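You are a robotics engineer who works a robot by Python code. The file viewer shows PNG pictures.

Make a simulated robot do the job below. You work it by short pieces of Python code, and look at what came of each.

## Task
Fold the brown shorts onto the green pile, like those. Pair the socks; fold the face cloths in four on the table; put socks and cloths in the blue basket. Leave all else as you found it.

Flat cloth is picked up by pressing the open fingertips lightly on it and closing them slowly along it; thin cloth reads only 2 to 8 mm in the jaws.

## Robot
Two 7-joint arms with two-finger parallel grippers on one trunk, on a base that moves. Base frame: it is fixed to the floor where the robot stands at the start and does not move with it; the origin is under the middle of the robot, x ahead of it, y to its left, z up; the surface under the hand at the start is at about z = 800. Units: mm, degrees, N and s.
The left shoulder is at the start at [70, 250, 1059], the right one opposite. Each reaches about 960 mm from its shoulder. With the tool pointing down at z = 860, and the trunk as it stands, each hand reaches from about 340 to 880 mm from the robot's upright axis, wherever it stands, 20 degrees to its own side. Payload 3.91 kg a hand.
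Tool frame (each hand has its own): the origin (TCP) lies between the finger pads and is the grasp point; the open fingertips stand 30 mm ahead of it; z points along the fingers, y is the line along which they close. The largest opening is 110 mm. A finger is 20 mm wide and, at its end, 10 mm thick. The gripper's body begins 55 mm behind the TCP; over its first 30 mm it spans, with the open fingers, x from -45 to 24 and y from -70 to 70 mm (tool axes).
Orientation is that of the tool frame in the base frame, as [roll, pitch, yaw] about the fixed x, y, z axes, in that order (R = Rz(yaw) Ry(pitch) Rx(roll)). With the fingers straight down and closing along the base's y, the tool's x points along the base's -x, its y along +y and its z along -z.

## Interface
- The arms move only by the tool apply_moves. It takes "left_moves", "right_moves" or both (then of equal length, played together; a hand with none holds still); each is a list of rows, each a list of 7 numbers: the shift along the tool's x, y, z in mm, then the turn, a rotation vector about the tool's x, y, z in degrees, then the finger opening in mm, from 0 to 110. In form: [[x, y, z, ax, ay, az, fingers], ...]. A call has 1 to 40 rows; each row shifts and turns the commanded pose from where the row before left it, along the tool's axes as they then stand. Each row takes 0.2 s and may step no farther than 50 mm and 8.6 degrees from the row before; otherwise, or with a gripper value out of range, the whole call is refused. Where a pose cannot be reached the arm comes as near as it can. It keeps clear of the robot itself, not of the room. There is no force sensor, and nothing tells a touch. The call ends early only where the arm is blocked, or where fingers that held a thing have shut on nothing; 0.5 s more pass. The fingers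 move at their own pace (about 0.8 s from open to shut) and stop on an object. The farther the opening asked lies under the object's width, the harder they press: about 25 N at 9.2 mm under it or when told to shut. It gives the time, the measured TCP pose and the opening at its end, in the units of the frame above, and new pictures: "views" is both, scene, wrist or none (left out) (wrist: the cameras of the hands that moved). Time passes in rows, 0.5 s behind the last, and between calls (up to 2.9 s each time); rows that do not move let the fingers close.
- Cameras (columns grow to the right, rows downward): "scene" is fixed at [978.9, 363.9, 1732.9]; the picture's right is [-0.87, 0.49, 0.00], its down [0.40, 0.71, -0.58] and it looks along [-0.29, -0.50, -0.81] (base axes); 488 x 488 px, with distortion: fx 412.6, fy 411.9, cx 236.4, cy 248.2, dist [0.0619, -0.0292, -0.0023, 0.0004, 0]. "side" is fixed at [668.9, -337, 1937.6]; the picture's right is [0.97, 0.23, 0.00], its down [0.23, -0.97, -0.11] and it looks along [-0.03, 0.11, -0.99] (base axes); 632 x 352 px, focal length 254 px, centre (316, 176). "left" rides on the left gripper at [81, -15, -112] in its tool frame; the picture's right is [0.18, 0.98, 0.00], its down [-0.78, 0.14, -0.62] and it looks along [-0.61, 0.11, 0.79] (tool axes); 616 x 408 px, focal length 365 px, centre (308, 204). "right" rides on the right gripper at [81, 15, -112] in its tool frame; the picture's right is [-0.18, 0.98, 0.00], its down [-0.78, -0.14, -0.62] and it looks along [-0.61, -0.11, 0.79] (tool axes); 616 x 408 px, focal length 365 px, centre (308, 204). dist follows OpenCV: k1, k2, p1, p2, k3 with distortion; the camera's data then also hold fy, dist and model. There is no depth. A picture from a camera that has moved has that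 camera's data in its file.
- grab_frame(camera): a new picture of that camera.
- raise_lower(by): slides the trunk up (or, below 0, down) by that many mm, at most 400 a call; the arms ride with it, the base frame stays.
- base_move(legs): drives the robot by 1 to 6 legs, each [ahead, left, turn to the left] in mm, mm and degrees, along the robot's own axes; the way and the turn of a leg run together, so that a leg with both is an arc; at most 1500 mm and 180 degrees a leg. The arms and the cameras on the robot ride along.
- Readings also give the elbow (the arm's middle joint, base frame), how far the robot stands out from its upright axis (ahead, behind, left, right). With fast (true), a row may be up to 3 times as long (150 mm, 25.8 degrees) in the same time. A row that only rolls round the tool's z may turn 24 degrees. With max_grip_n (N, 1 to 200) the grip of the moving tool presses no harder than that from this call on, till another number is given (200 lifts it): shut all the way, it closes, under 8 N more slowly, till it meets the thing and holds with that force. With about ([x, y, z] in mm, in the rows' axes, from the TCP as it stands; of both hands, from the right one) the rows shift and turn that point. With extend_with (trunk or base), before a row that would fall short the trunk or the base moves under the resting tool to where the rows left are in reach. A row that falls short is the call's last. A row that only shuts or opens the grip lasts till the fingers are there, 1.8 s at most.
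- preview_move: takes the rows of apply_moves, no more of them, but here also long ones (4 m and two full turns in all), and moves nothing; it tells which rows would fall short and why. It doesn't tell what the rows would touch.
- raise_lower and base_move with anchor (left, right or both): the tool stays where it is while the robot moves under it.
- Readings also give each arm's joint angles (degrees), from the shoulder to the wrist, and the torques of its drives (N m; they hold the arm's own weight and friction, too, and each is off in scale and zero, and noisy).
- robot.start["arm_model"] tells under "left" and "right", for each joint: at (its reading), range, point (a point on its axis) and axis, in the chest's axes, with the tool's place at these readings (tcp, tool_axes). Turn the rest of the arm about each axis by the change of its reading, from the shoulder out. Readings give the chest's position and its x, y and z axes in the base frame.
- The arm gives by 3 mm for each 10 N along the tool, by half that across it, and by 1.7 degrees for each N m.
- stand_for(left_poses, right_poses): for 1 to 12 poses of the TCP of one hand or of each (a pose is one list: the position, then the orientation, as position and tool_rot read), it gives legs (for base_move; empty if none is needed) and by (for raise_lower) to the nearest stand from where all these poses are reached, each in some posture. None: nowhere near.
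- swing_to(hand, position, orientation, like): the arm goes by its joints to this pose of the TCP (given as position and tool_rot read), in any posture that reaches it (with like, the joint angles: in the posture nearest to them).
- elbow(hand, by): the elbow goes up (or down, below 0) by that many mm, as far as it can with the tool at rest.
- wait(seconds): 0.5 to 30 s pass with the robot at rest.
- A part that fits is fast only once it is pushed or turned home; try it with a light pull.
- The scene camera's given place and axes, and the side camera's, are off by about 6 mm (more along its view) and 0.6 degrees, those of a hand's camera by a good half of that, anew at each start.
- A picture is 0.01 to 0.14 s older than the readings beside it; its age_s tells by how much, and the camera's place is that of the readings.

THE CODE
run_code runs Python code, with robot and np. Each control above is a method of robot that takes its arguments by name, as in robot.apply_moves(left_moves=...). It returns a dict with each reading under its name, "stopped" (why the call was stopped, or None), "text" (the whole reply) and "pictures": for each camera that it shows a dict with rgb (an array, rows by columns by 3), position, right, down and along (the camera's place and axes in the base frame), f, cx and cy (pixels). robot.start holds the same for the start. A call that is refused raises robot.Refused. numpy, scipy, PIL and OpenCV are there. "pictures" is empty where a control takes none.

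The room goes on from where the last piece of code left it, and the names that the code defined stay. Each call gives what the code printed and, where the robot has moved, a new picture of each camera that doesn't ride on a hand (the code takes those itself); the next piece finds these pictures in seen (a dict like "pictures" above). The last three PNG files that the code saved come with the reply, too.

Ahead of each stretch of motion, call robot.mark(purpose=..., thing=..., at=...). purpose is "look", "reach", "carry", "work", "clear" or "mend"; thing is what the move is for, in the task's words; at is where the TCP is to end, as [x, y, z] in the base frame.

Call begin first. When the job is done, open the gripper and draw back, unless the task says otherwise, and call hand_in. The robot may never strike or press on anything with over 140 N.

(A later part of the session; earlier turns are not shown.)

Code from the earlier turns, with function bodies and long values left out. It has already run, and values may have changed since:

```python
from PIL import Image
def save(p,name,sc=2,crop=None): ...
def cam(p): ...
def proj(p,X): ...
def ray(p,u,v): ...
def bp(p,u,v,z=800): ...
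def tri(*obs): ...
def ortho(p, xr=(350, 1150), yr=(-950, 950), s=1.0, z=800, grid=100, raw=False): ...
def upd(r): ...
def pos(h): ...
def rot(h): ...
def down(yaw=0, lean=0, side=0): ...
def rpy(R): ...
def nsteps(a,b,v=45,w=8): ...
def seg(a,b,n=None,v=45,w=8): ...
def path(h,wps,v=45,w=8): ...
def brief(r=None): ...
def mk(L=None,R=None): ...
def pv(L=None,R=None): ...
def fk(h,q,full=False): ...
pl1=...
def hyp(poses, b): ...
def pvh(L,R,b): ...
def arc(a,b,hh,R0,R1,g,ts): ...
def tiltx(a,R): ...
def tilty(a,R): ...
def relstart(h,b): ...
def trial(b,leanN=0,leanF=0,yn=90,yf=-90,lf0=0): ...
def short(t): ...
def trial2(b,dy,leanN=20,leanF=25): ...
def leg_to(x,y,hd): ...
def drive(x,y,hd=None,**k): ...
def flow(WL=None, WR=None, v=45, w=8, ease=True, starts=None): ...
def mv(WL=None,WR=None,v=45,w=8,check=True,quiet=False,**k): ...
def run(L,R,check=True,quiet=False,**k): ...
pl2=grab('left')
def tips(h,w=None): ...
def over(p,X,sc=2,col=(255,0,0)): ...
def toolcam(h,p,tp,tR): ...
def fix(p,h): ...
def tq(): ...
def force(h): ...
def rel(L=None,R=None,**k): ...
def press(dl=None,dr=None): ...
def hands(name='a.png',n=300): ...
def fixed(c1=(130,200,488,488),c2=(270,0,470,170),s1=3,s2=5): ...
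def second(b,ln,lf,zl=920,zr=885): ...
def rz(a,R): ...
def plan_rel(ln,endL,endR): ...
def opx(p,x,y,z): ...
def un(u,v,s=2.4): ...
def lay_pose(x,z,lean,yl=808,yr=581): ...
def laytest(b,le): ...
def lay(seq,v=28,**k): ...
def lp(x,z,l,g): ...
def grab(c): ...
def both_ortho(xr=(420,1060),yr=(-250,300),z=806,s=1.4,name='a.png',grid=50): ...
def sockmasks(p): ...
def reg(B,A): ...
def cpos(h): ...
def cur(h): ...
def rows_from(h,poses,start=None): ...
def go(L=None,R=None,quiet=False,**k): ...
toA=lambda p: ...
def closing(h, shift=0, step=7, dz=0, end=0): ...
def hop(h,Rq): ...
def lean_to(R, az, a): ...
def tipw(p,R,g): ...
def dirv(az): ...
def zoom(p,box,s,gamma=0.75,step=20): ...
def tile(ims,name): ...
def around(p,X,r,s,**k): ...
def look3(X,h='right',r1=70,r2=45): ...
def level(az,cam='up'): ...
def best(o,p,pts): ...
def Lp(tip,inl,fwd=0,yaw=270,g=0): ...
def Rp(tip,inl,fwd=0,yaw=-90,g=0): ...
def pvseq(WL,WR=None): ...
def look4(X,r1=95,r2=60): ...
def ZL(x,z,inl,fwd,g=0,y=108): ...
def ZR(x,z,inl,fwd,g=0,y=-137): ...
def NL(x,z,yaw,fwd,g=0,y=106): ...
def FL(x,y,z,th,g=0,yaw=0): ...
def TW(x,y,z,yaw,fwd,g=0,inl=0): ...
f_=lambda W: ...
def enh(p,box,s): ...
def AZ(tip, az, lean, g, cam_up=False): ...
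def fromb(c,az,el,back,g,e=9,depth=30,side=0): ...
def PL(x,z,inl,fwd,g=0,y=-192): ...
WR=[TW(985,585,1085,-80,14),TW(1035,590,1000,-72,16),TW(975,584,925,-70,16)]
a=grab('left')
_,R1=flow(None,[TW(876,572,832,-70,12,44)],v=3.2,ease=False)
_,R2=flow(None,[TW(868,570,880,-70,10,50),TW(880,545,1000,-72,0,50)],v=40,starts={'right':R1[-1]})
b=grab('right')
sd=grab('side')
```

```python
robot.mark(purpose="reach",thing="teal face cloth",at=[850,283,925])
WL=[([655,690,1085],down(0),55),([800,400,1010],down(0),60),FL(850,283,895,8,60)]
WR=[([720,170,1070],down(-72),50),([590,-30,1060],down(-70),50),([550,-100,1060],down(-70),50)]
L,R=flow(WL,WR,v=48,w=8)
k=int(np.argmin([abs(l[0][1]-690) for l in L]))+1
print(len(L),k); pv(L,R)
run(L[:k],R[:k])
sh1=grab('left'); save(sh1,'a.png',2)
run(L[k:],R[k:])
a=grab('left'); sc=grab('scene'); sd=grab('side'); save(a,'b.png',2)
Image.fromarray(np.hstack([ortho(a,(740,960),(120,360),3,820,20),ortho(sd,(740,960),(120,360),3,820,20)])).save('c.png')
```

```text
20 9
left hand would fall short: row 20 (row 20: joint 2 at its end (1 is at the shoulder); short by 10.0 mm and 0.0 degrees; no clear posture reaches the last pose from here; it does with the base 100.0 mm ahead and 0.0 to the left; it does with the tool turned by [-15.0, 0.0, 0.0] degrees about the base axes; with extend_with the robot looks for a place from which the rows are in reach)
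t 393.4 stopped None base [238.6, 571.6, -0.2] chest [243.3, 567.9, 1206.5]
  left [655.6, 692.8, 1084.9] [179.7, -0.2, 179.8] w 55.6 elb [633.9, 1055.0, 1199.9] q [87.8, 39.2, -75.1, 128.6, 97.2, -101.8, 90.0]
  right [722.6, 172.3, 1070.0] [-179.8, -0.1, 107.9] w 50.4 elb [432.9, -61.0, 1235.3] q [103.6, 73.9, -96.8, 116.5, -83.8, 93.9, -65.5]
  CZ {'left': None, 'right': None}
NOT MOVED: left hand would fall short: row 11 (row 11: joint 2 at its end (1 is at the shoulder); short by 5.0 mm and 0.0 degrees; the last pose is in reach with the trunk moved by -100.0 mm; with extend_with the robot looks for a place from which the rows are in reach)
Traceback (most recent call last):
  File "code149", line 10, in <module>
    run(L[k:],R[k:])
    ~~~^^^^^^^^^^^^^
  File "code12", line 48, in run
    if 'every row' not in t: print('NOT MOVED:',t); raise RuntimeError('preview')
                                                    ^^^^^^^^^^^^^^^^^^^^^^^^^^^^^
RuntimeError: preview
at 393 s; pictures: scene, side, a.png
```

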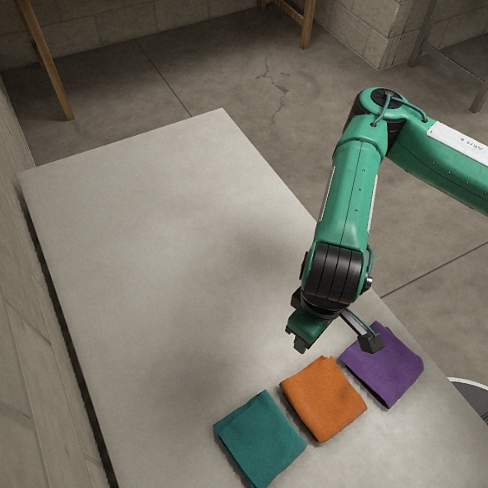

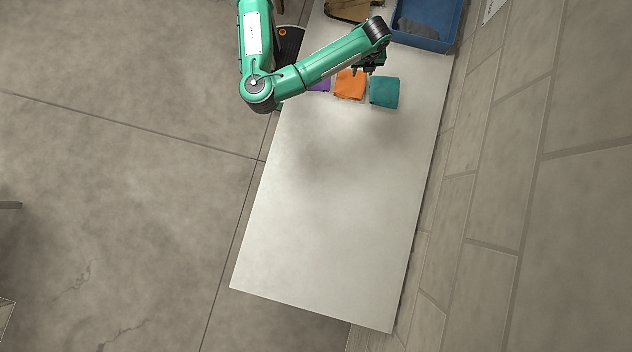

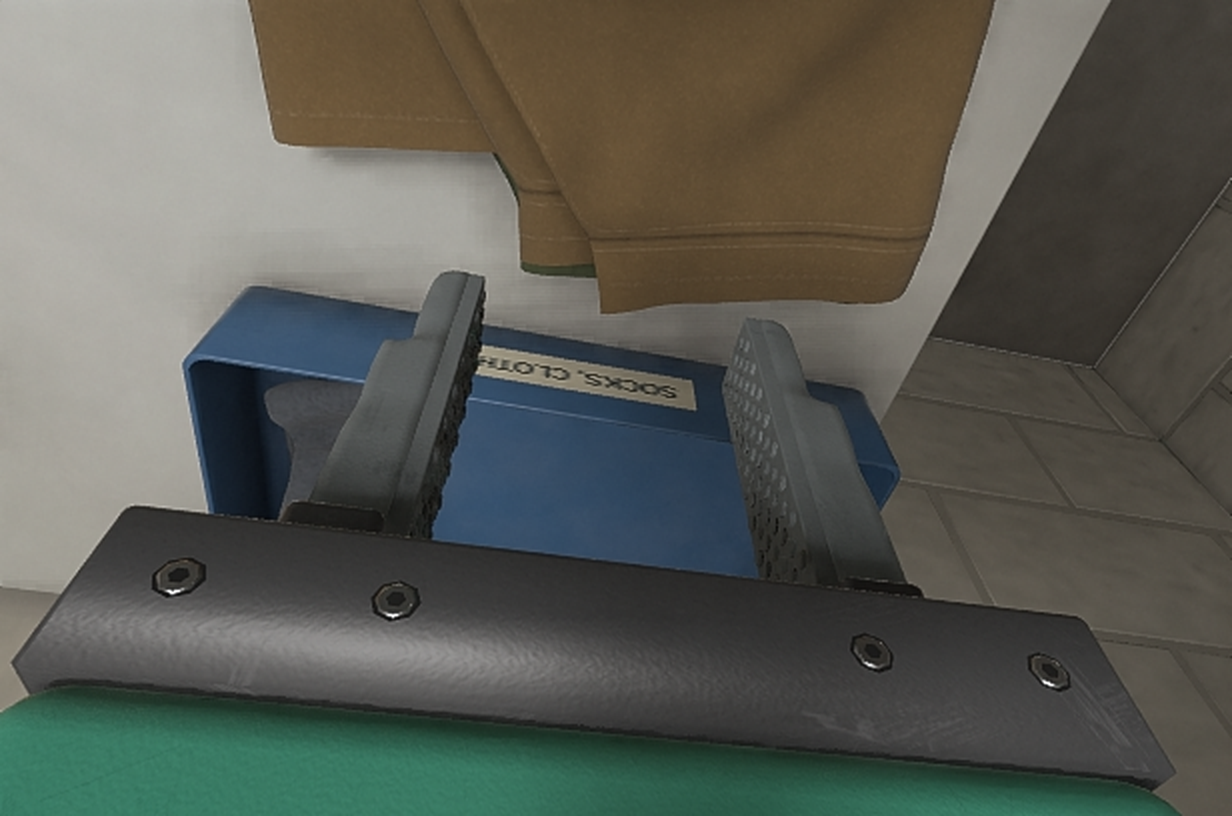

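```python
for B in ((238,450,0,1206),(238,420,0,1206)):
    print(B)
    for nm,xx in (('teal',850),('orange',685),('purple',521)):
        WW=[FL(xx,283,900,8),FL(xx,283,808,8),FL(xx,290,940,8),FL(900,600,1010,8),FL(955,720,900,8),FL(955,780,815,8)]
        RR=[([600,-200,1060],down(-70),50)]*6
        print('  ',nm,short(pvh(f_(WW),f_(RR),B)['text']))
o=Image.fromarray(ortho(sh1,(560,900),(440,920),2.5,850,50)); o.save('a.png')
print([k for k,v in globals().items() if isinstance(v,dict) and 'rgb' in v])
```

```text
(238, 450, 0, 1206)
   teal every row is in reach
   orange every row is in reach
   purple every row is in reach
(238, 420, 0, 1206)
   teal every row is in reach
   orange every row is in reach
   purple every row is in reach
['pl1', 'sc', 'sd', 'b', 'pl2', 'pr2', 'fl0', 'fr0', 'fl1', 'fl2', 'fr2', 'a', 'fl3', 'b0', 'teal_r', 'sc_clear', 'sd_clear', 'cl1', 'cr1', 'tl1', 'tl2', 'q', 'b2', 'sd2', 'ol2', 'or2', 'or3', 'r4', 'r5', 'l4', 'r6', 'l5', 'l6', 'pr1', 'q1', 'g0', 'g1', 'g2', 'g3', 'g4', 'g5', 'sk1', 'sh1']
at 393 s; pictures: scene, side, a.png
```

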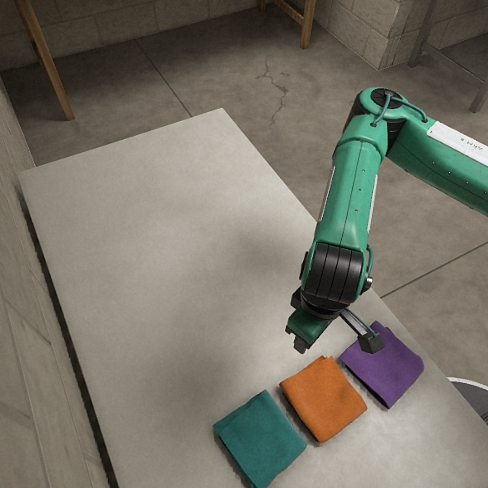

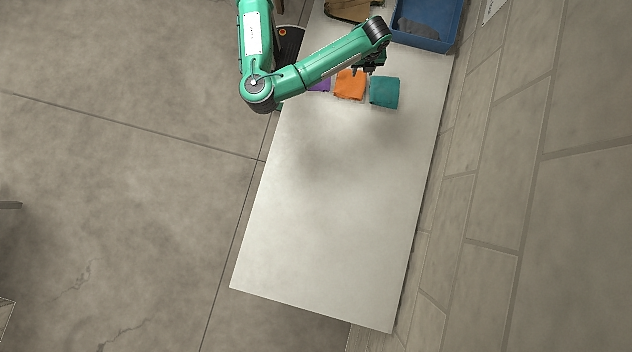

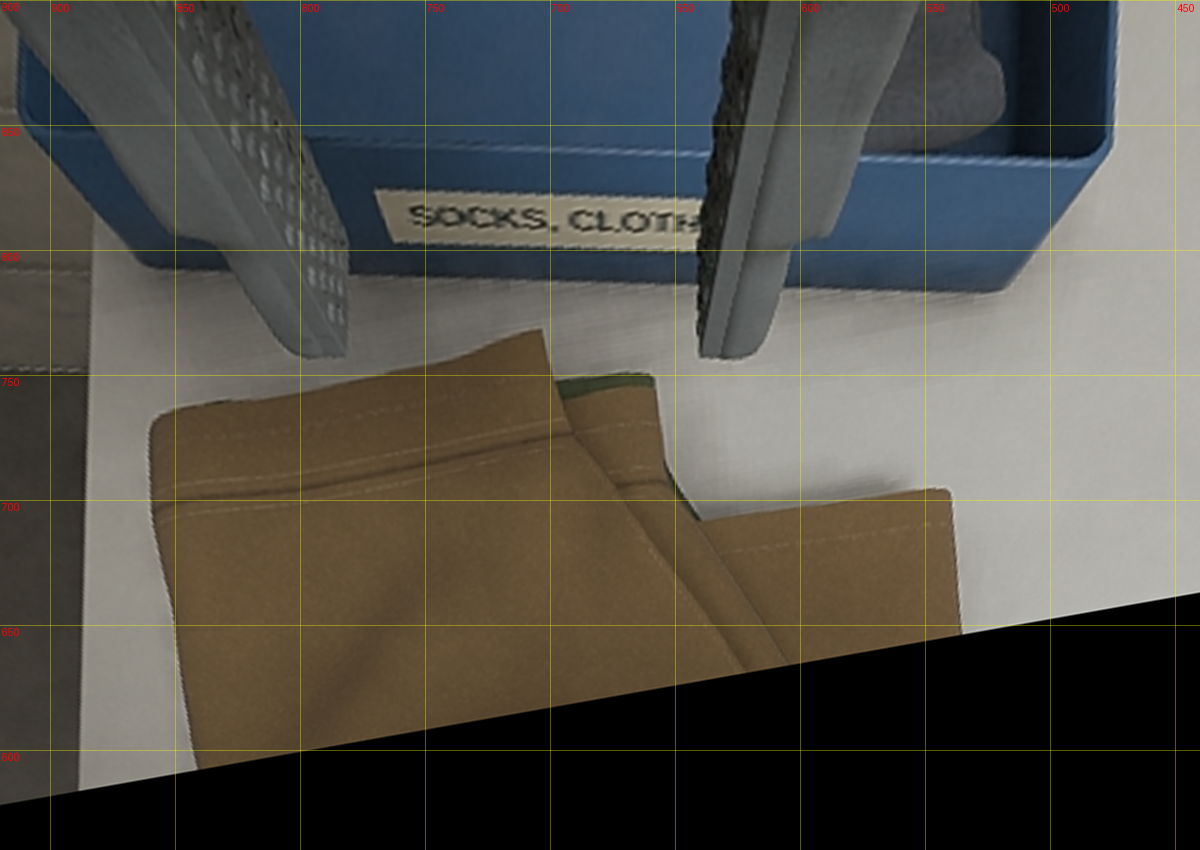

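```python
drive(238,440,0)
sh2=grab('left')
mv([([800,380,1005],down(0),60),FL(850,283,895,8,60)],[([640,-70,1062],down(-70),50),([570,-190,1060],down(-70),50)],v=48)
a=grab('left'); sc=grab('scene'); sd=grab('side'); save(a,'b.png',2)
Image.fromarray(np.hstack([ortho(a,(740,960),(120,360),3,820,20),ortho(sd,(740,960),(120,360),3,820,20)])).save('c.png')
tile([zoom(pl1,(0,0,616,408),1.25),zoom(pl2,(0,0,616,408),1.25)],'a.png')
```

```text
t 395.2 stopped None base [242.0, 439.3, -0.4] chest [242.4, 436.0, 1206.5]
  left [654.5, 562.0, 1085.0] [179.6, -0.2, 179.9] w 55.6 elb [631.9, 925.0, 1199.9] q [87.8, 39.2, -75.1, 128.7, 97.2, -101.8, 90.1]
  right [723.5, 41.7, 1069.2] [-180.0, -0.2, 108.1] w 50.4 elb [434.0, -191.0, 1234.9] q [103.5, 74.0, -96.8, 116.6, -84.0, 93.7, -65.7]
t 398.1 stopped None base [241.9, 439.4, -0.4] chest [242.2, 435.5, 1199.7]
  left [850.5, 287.9, 925.4] [-171.9, 0.0, 179.9] w 58.6 elb [700.9, 658.2, 1124.8] q [79.1, -1.5, -86.9, 68.5, 81.3, -81.3, 69.5]
  right [570.1, -189.1, 1060.5] [-179.9, 0.1, 110.1] w 50.4 elb [206.0, -197.1, 1168.1] q [106.8, 108.3, -93.7, 113.3, -90.2, 103.2, -105.1]
  CZ {'left': None, 'right': None}
at 398 s; pictures: scene, side, b.png, c.png, a.png
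```

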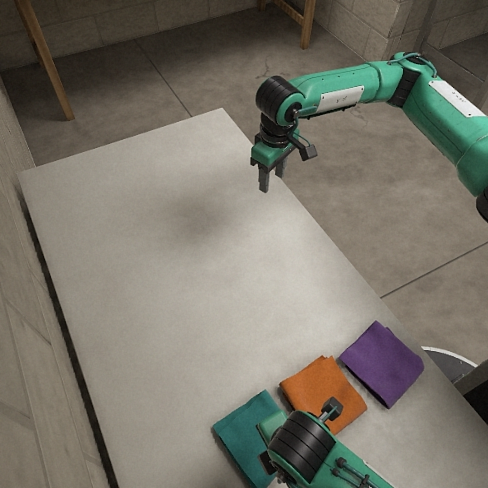

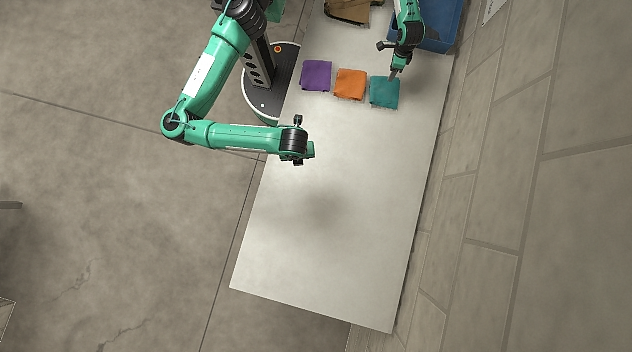

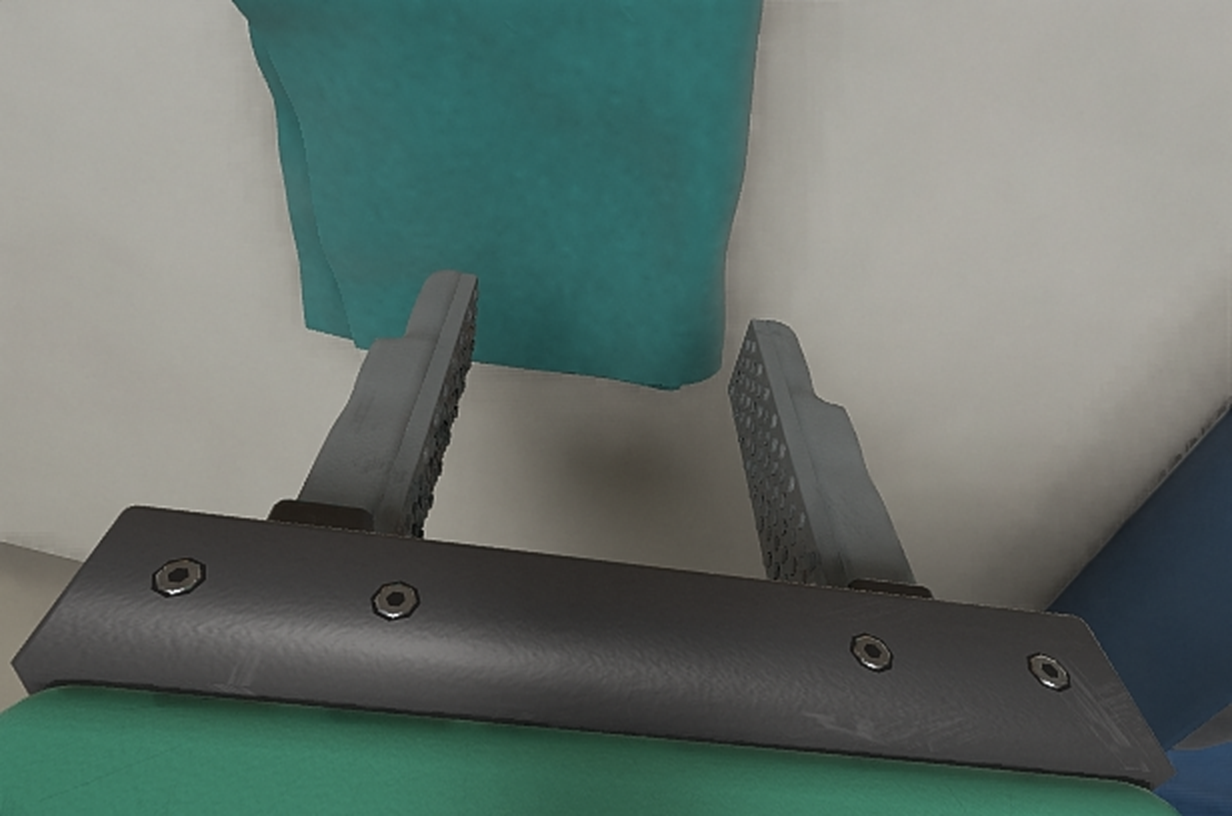

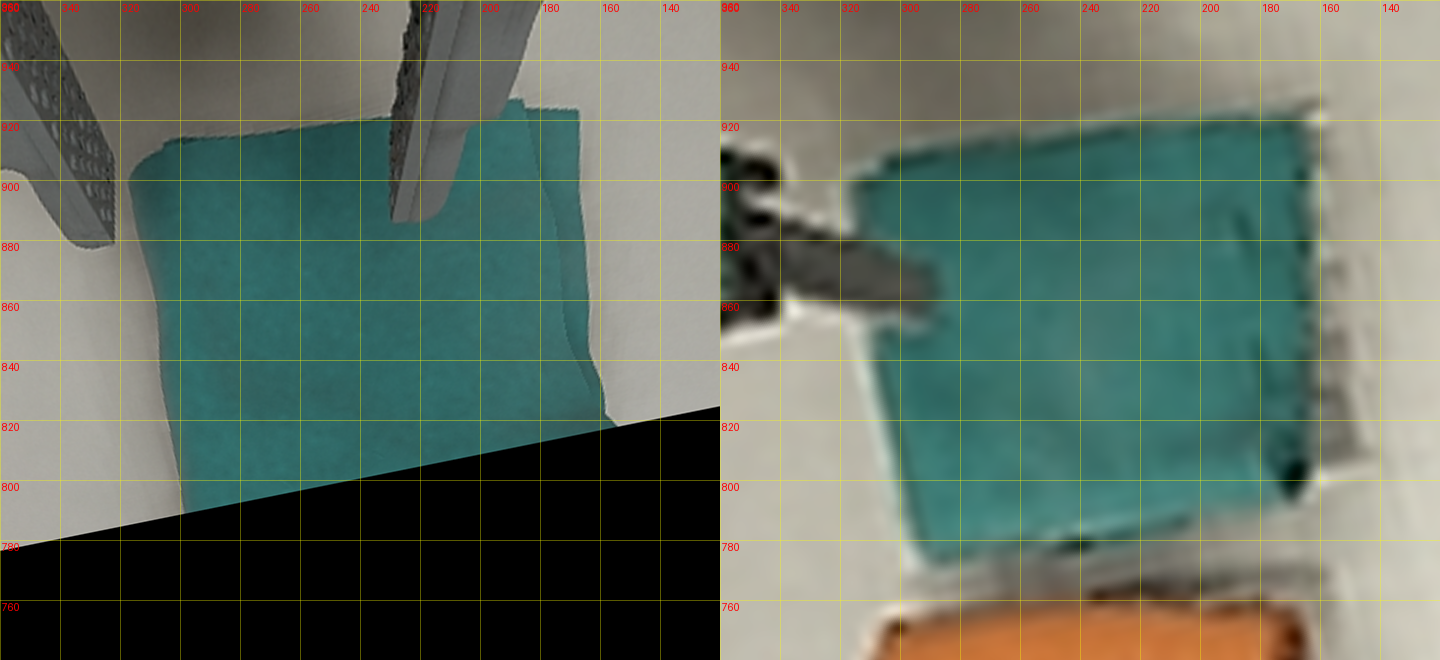

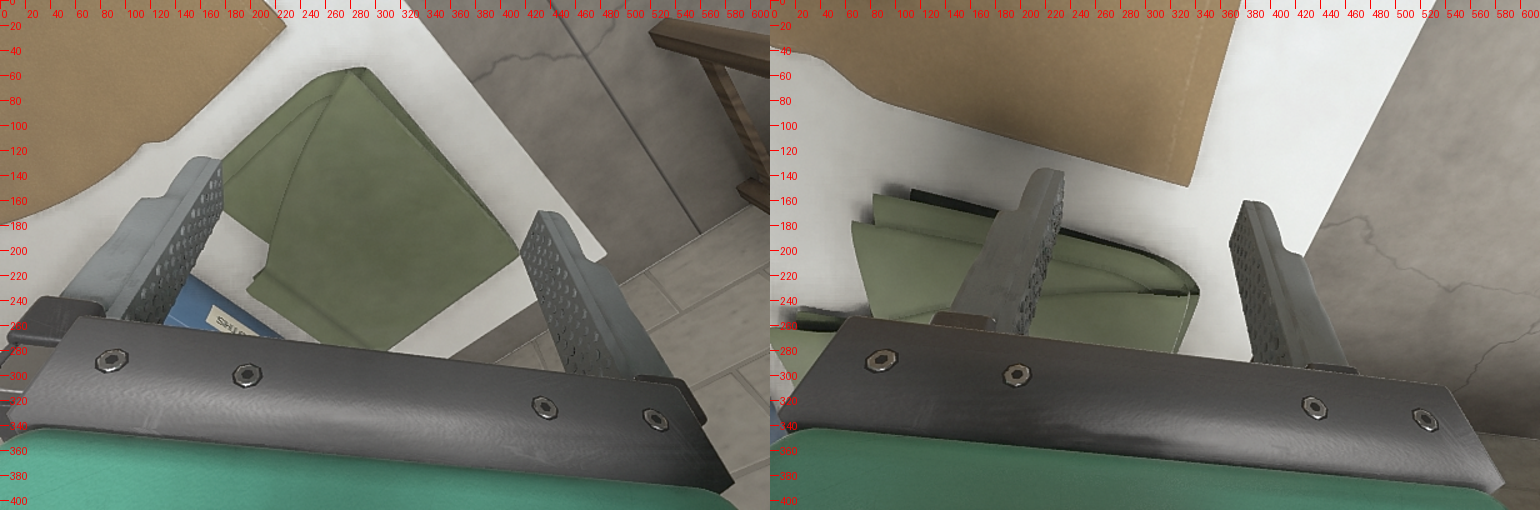

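```python
def GL(x,y,z,th,g=0,yaw=0): return tipw([x,y,z],rz(yaw,tiltx(-th,down(0))),g)
robot.mark(purpose="reach",thing="teal face cloth",at=[847,286,838])
mv([GL(847,283,835,8,58,8),GL(847,283,807.5,8,58,8)],None,v=28)
l5=grab('left')
p,R_,g=cur('left')
run([(p+R_.apply([0.02*(i+1),0,0]),R_,w) for i,w in enumerate((50,42,34,26,18,8,0,0))],None)
a=grab('left'); sc=grab('scene'); sd=grab('side')
tile([enh(l5,(100,0,500,280),1.9),enh(a,(100,0,500,280),1.9)],'a.png'); tile([around(sc,[850,240,820],60,385/60,step=10),around(sd,[850,240,820],35,385/35,step=10)],'b.png')
```

```text
t 399.8 stopped None base [241.9, 439.4, -0.4] chest [241.4, 436.0, 1198.3]
  left [846.1, 286.2, 840.1] [-171.6, 0.3, -171.8] w 58.2 elb [690.0, 651.1, 1081.1] q [73.0, -2.4, -90.9, 65.6, 76.0, -74.5, 77.0]
  right [570.0, -188.8, 1060.5] [-180.0, 0.1, 110.1] w 50.4 elb [207.0, -197.9, 1166.1] q [106.9, 108.2, -93.6, 113.2, -90.1, 103.4, -105.1]
  CZ {'left': np.float64(837.2080420622472), 'right': None}
t 403.2 stopped None base [241.9, 439.4, -0.4] chest [241.1, 435.8, 1198.2]
  left [846.2, 285.7, 842.6] [-171.1, 0.2, -172.0] w 13.2 elb [690.2, 653.0, 1080.7] q [73.0, -2.2, -90.6, 65.8, 76.1, -74.4, 76.7]
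  right [569.9, -188.8, 1060.7] [-180.0, 0.1, 110.1] w 50.4 elb [206.9, -198.0, 1167.1] q [106.9, 108.2, -93.5, 113.2, -90.1, 103.5, -105.0]
  CZ {'left': np.float64(837.2072043080341), 'right': None}
at 403 s; pictures: scene, side, a.png, b.png
```

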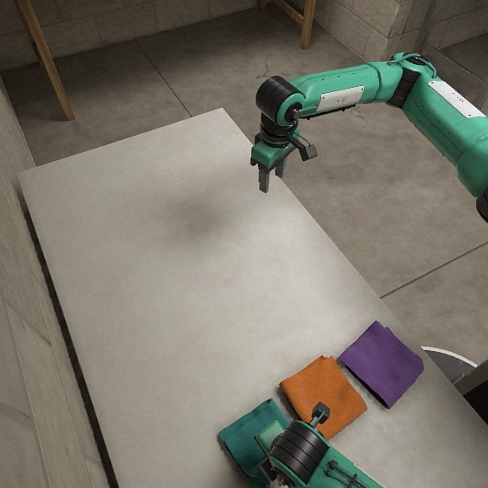

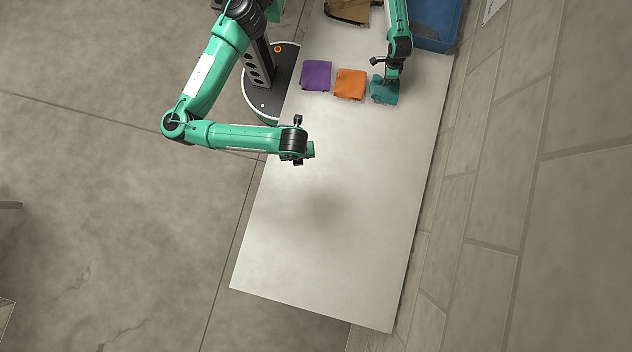

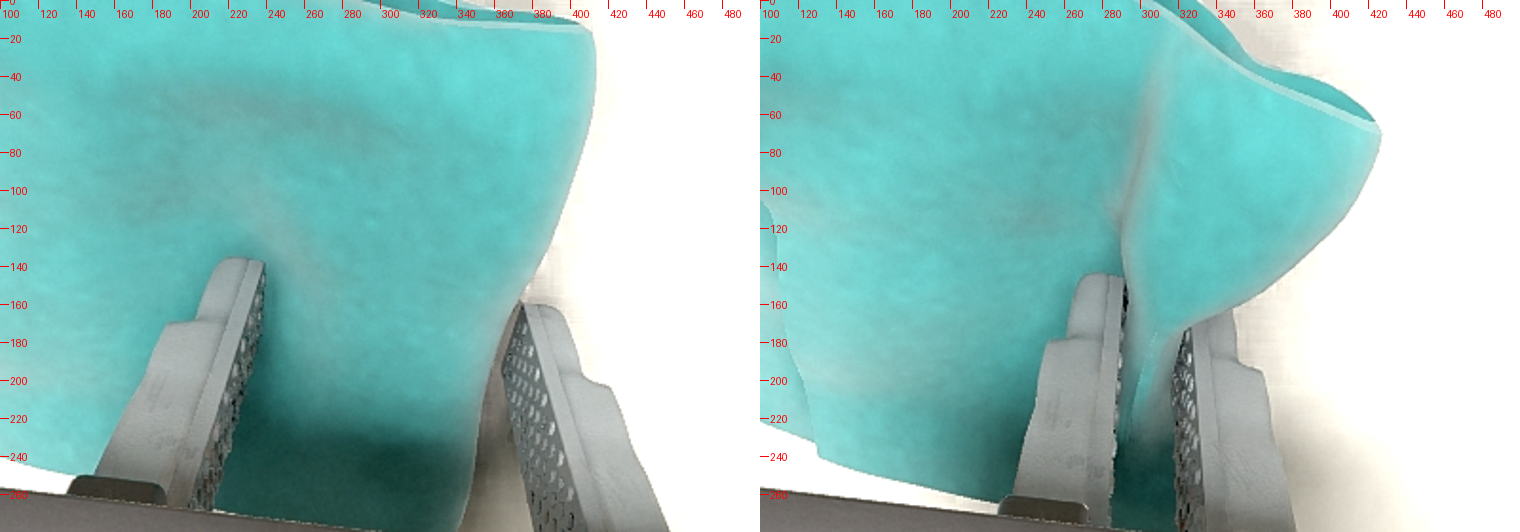

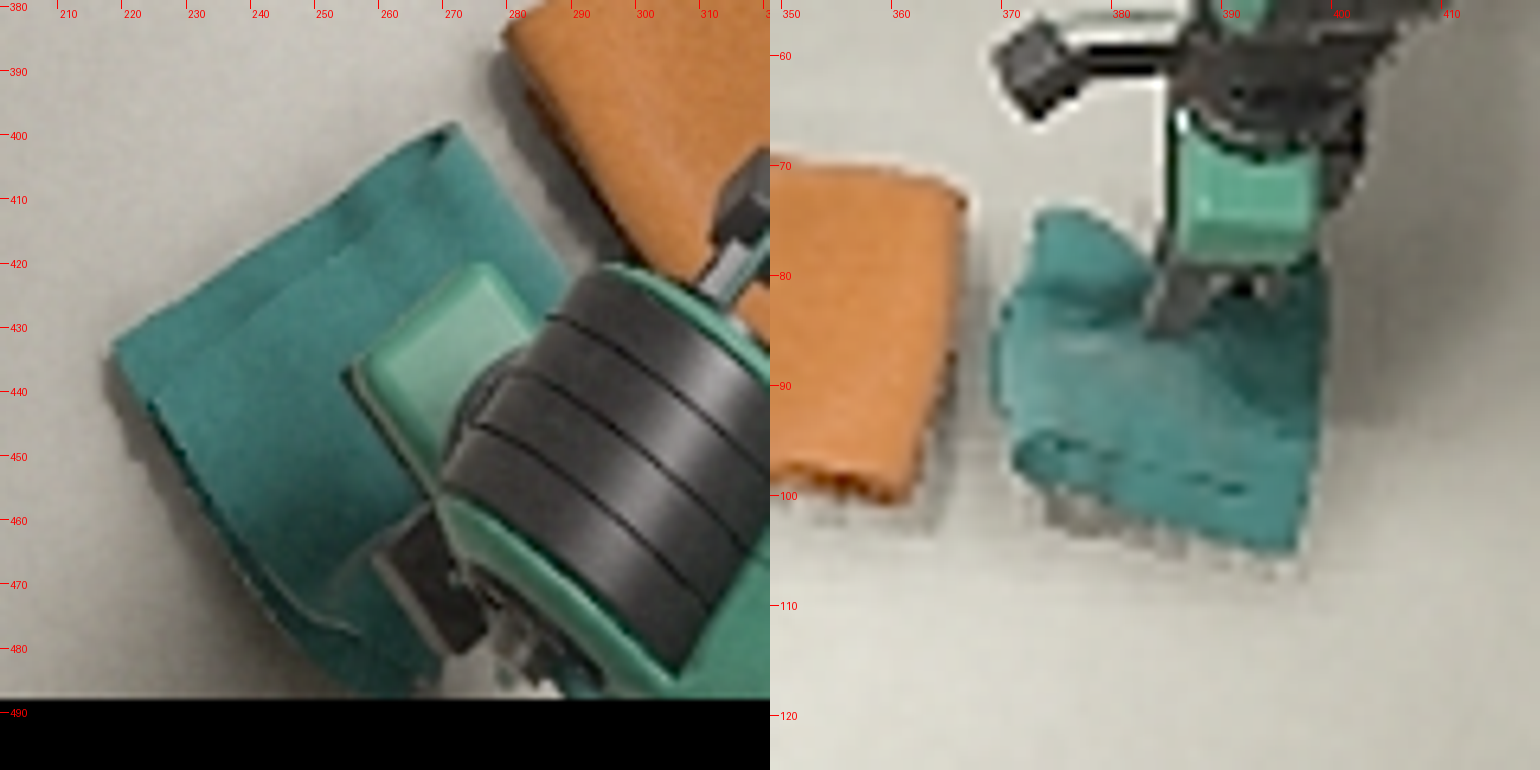

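```python
robot.mark(purpose="carry",thing="teal face cloth",at=[955,790,860])
mv([GL(848,280,860,12,0,7),GL(856,300,960,25,0,4)],None,v=30)
a=grab('left'); sc=grab('scene'); sd=grab('side')
enh(a,(0,0,616,300),2).save('a.png'); tile([around(sc,[855,270,900],60,385/60,step=10),around(sd,[855,270,900],35,385/35,step=10)],'b.png')
```

```text
t 405.7 stopped None base [241.9, 439.4, -0.4] chest [242.4, 435.9, 1199.8]
  left [856.4, 311.8, 987.0] [-156.2, -0.1, -175.6] w 11.7 elb [700.0, 729.0, 1126.0] q [78.7, 8.7, -79.6, 79.9, 84.1, -73.4, 73.3]
  right [570.2, -189.0, 1060.5] [-179.9, 0.1, 110.1] w 50.4 elb [205.9, -196.9, 1168.0] q [106.8, 108.3, -93.7, 113.2, -90.2, 103.2, -105.2]
  CZ {'left': None, 'right': None}
at 406 s; pictures: scene, side, a.png, b.png
```

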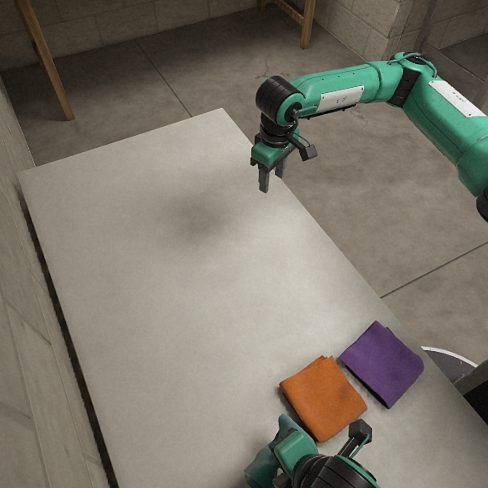

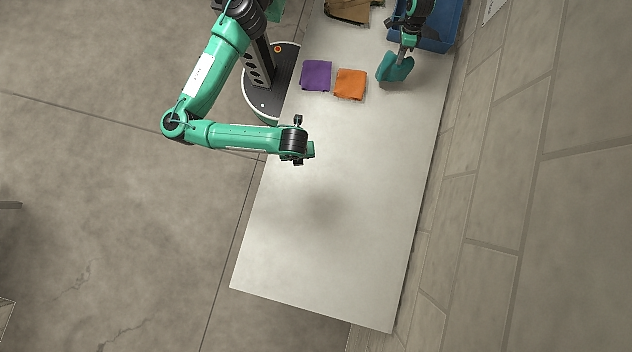

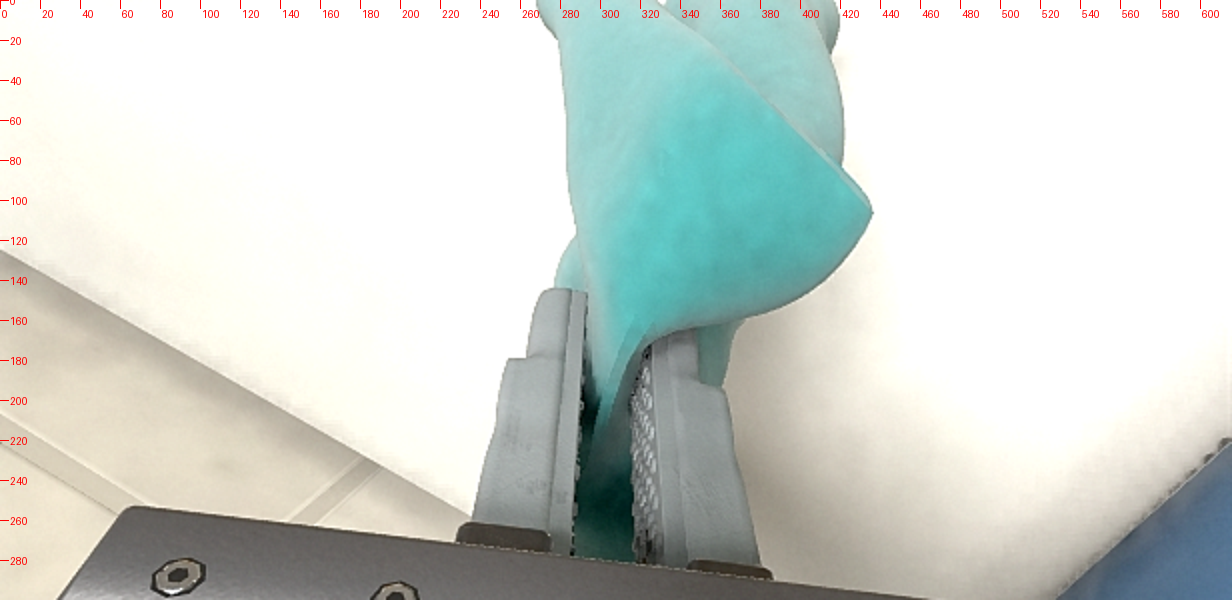

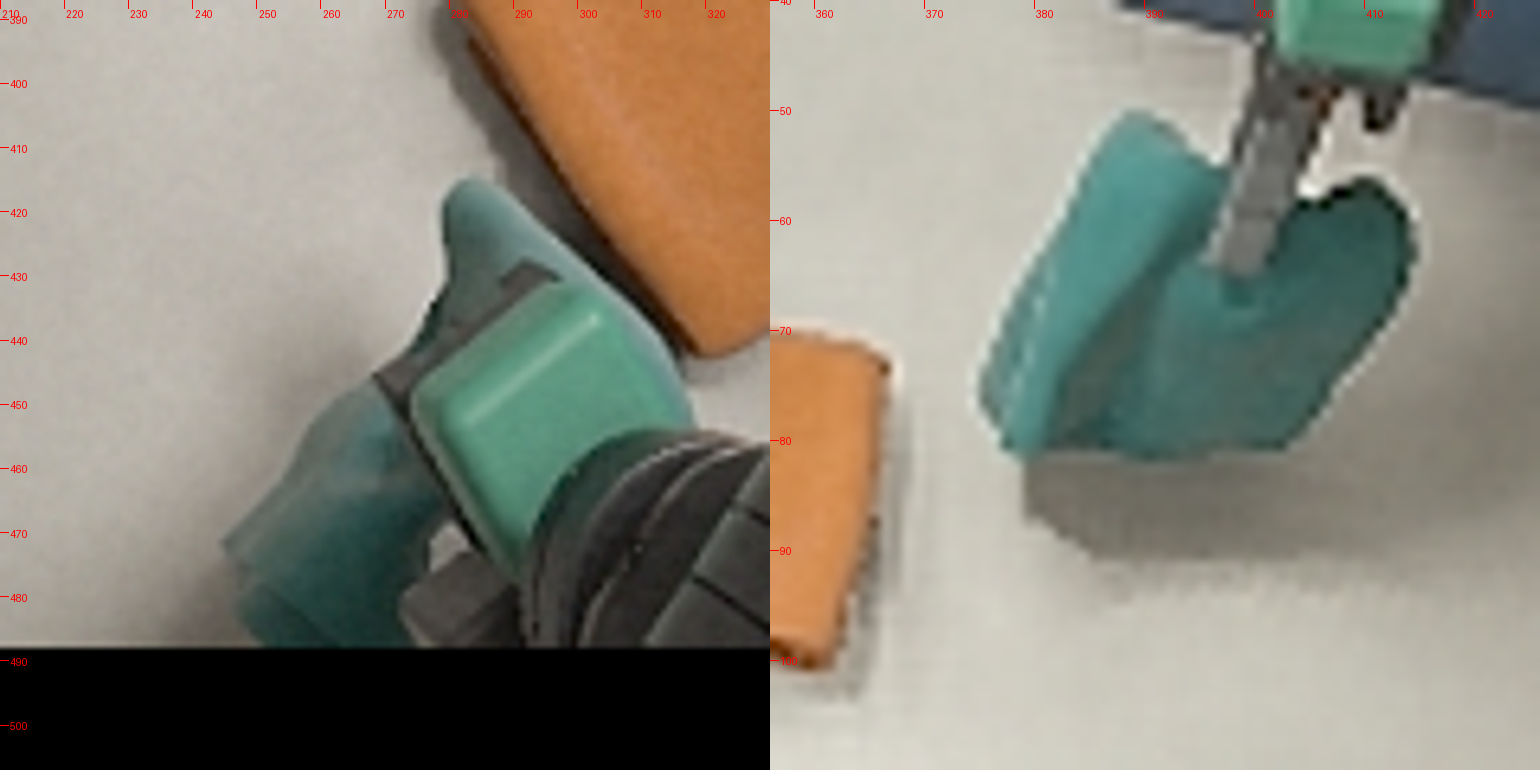

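```python
W=[GL(885,400,1020,25,0,2),GL(955,590,1015,27,0,-2),GL(965,638,930,30,0,-2),GL(966,682,895,30,0,-2),GL(967,727,862,28,0,-2),GL(968,770,829,25,0,-2)]
print(pvseq(W))
L1,_=flow(W[:3],None,v=42)
L2,_=flow(W[3:],None,v=24,starts={'left':L1[-1]})
run(L1+L2,None)
a=grab('left'); sd=grab('side')
save(a,'a.png',2); enh(sd,(370,0,470,70),9).save('b.png')
```

```text
every row is in reach
t 411.4 stopped None base [241.9, 439.4, -0.4] chest [241.9, 437.4, 1198.5]
  left [970.0, 781.5, 854.3] [-154.7, -0.2, 177.8] w 11.7 elb [609.0, 925.1, 1078.1] q [66.9, 39.0, -70.3, 53.5, 98.3, -79.4, 6.5]
  right [570.0, -188.9, 1060.6] [-180.0, 0.1, 110.1] w 50.4 elb [205.9, -197.2, 1165.9] q [106.8, 108.3, -93.6, 113.0, -90.2, 103.3, -105.4]
  CZ {'left': None, 'right': None}
at 411 s; pictures: scene, side, a.png, b.png
```

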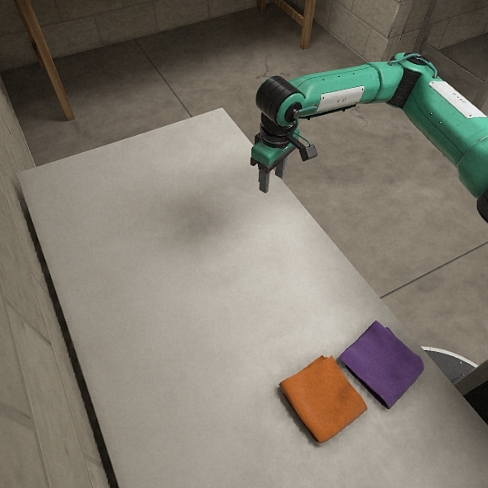

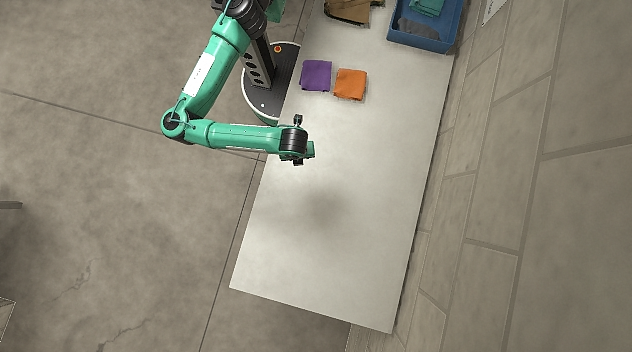

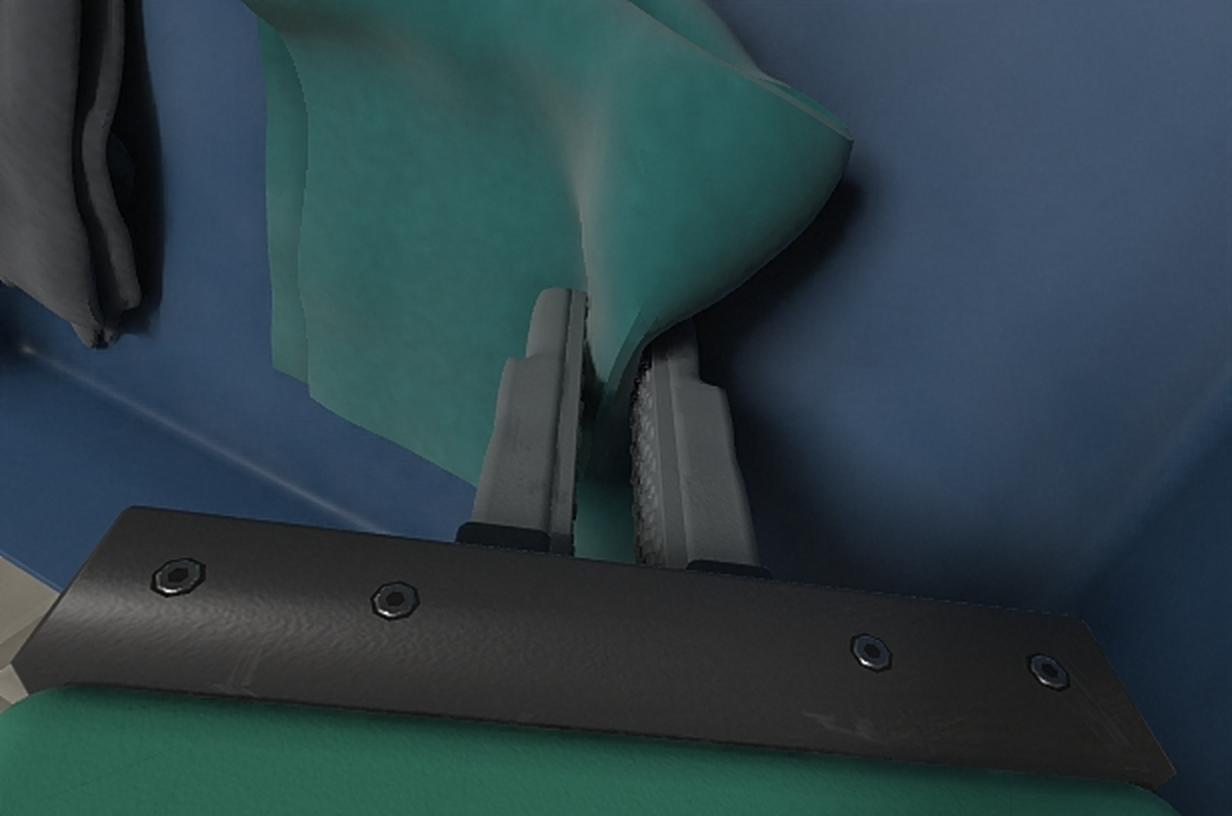

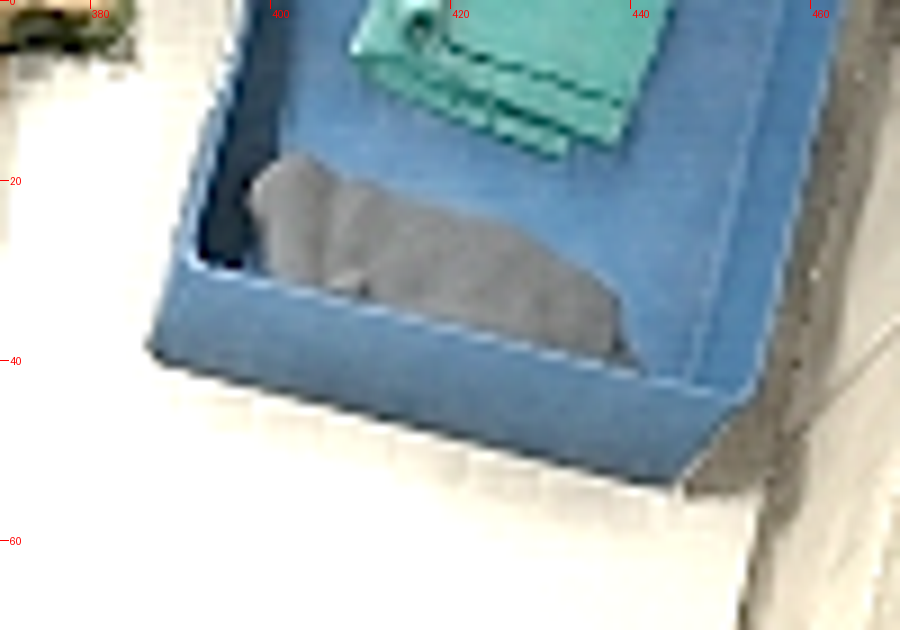

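```python
robot.mark(purpose="clear",thing="teal face cloth",at=[950,760,990])
L1,_=flow([GL(969,778,836,22,40,-2)],None,v=3.5,ease=False)
L2,_=flow([GL(969,798,872,18,48,-2),GL(945,740,965,8,56,0)],None,v=40,starts={'left':L1[-1]})
print(len(L1),len(L2))
run(L1+L2,None)
t1=grab('left'); sd=grab('side')
enh(t1,(0,0,616,300),2).save('a.png')
robot.mark(purpose="reach",thing="orange face cloth",at=[685,287,925])
mv([GL(790,470,985,8,58,0),GL(685,285,895,8,58,0)],None,v=48)
a=grab('left'); sc=grab('scene'); sd=grab('side')
Image.fromarray(np.hstack([ortho(a,(580,800),(120,360),3,820,20),ortho(sc,(580,800),(120,360),3,820,20)])).save('c.png')
enh(sd,(370,0,470,70),9).save('b.png')
```

```text
4 6
t 413.8 stopped None base [241.9, 439.5, -0.4] chest [242.0, 437.6, 1198.8]
  left [944.6, 744.5, 994.7] [-172.1, 0.1, 179.8] w 57.0 elb [613.9, 942.9, 1151.1] q [80.2, 42.3, -75.3, 74.4, 87.6, -91.4, 31.0]
  right [570.3, -188.6, 1060.7] [-179.9, 0.1, 110.1] w 50.4 elb [205.9, -196.9, 1167.1] q [106.8, 108.3, -93.7, 113.0, -90.2, 103.3, -105.4]
  CZ {'left': None, 'right': None}
t 416.9 stopped None base [241.9, 439.5, -0.4] chest [241.9, 435.6, 1198.7]
  left [686.2, 288.1, 924.9] [-172.0, 0.0, -179.7] w 57.0 elb [694.0, 687.0, 1090.0] q [74.0, 2.7, -86.7, 98.4, 73.7, -86.6, 95.0]
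  right [570.2, -188.6, 1060.7] [-179.9, 0.1, 110.1] w 50.4 elb [207.0, -198.0, 1166.8] q [106.8, 108.2, -93.6, 113.3, -90.1, 103.4, -105.0]
  CZ {'left': None, 'right': None}
at 417 s; pictures: scene, side, a.png, c.png, b.png
```

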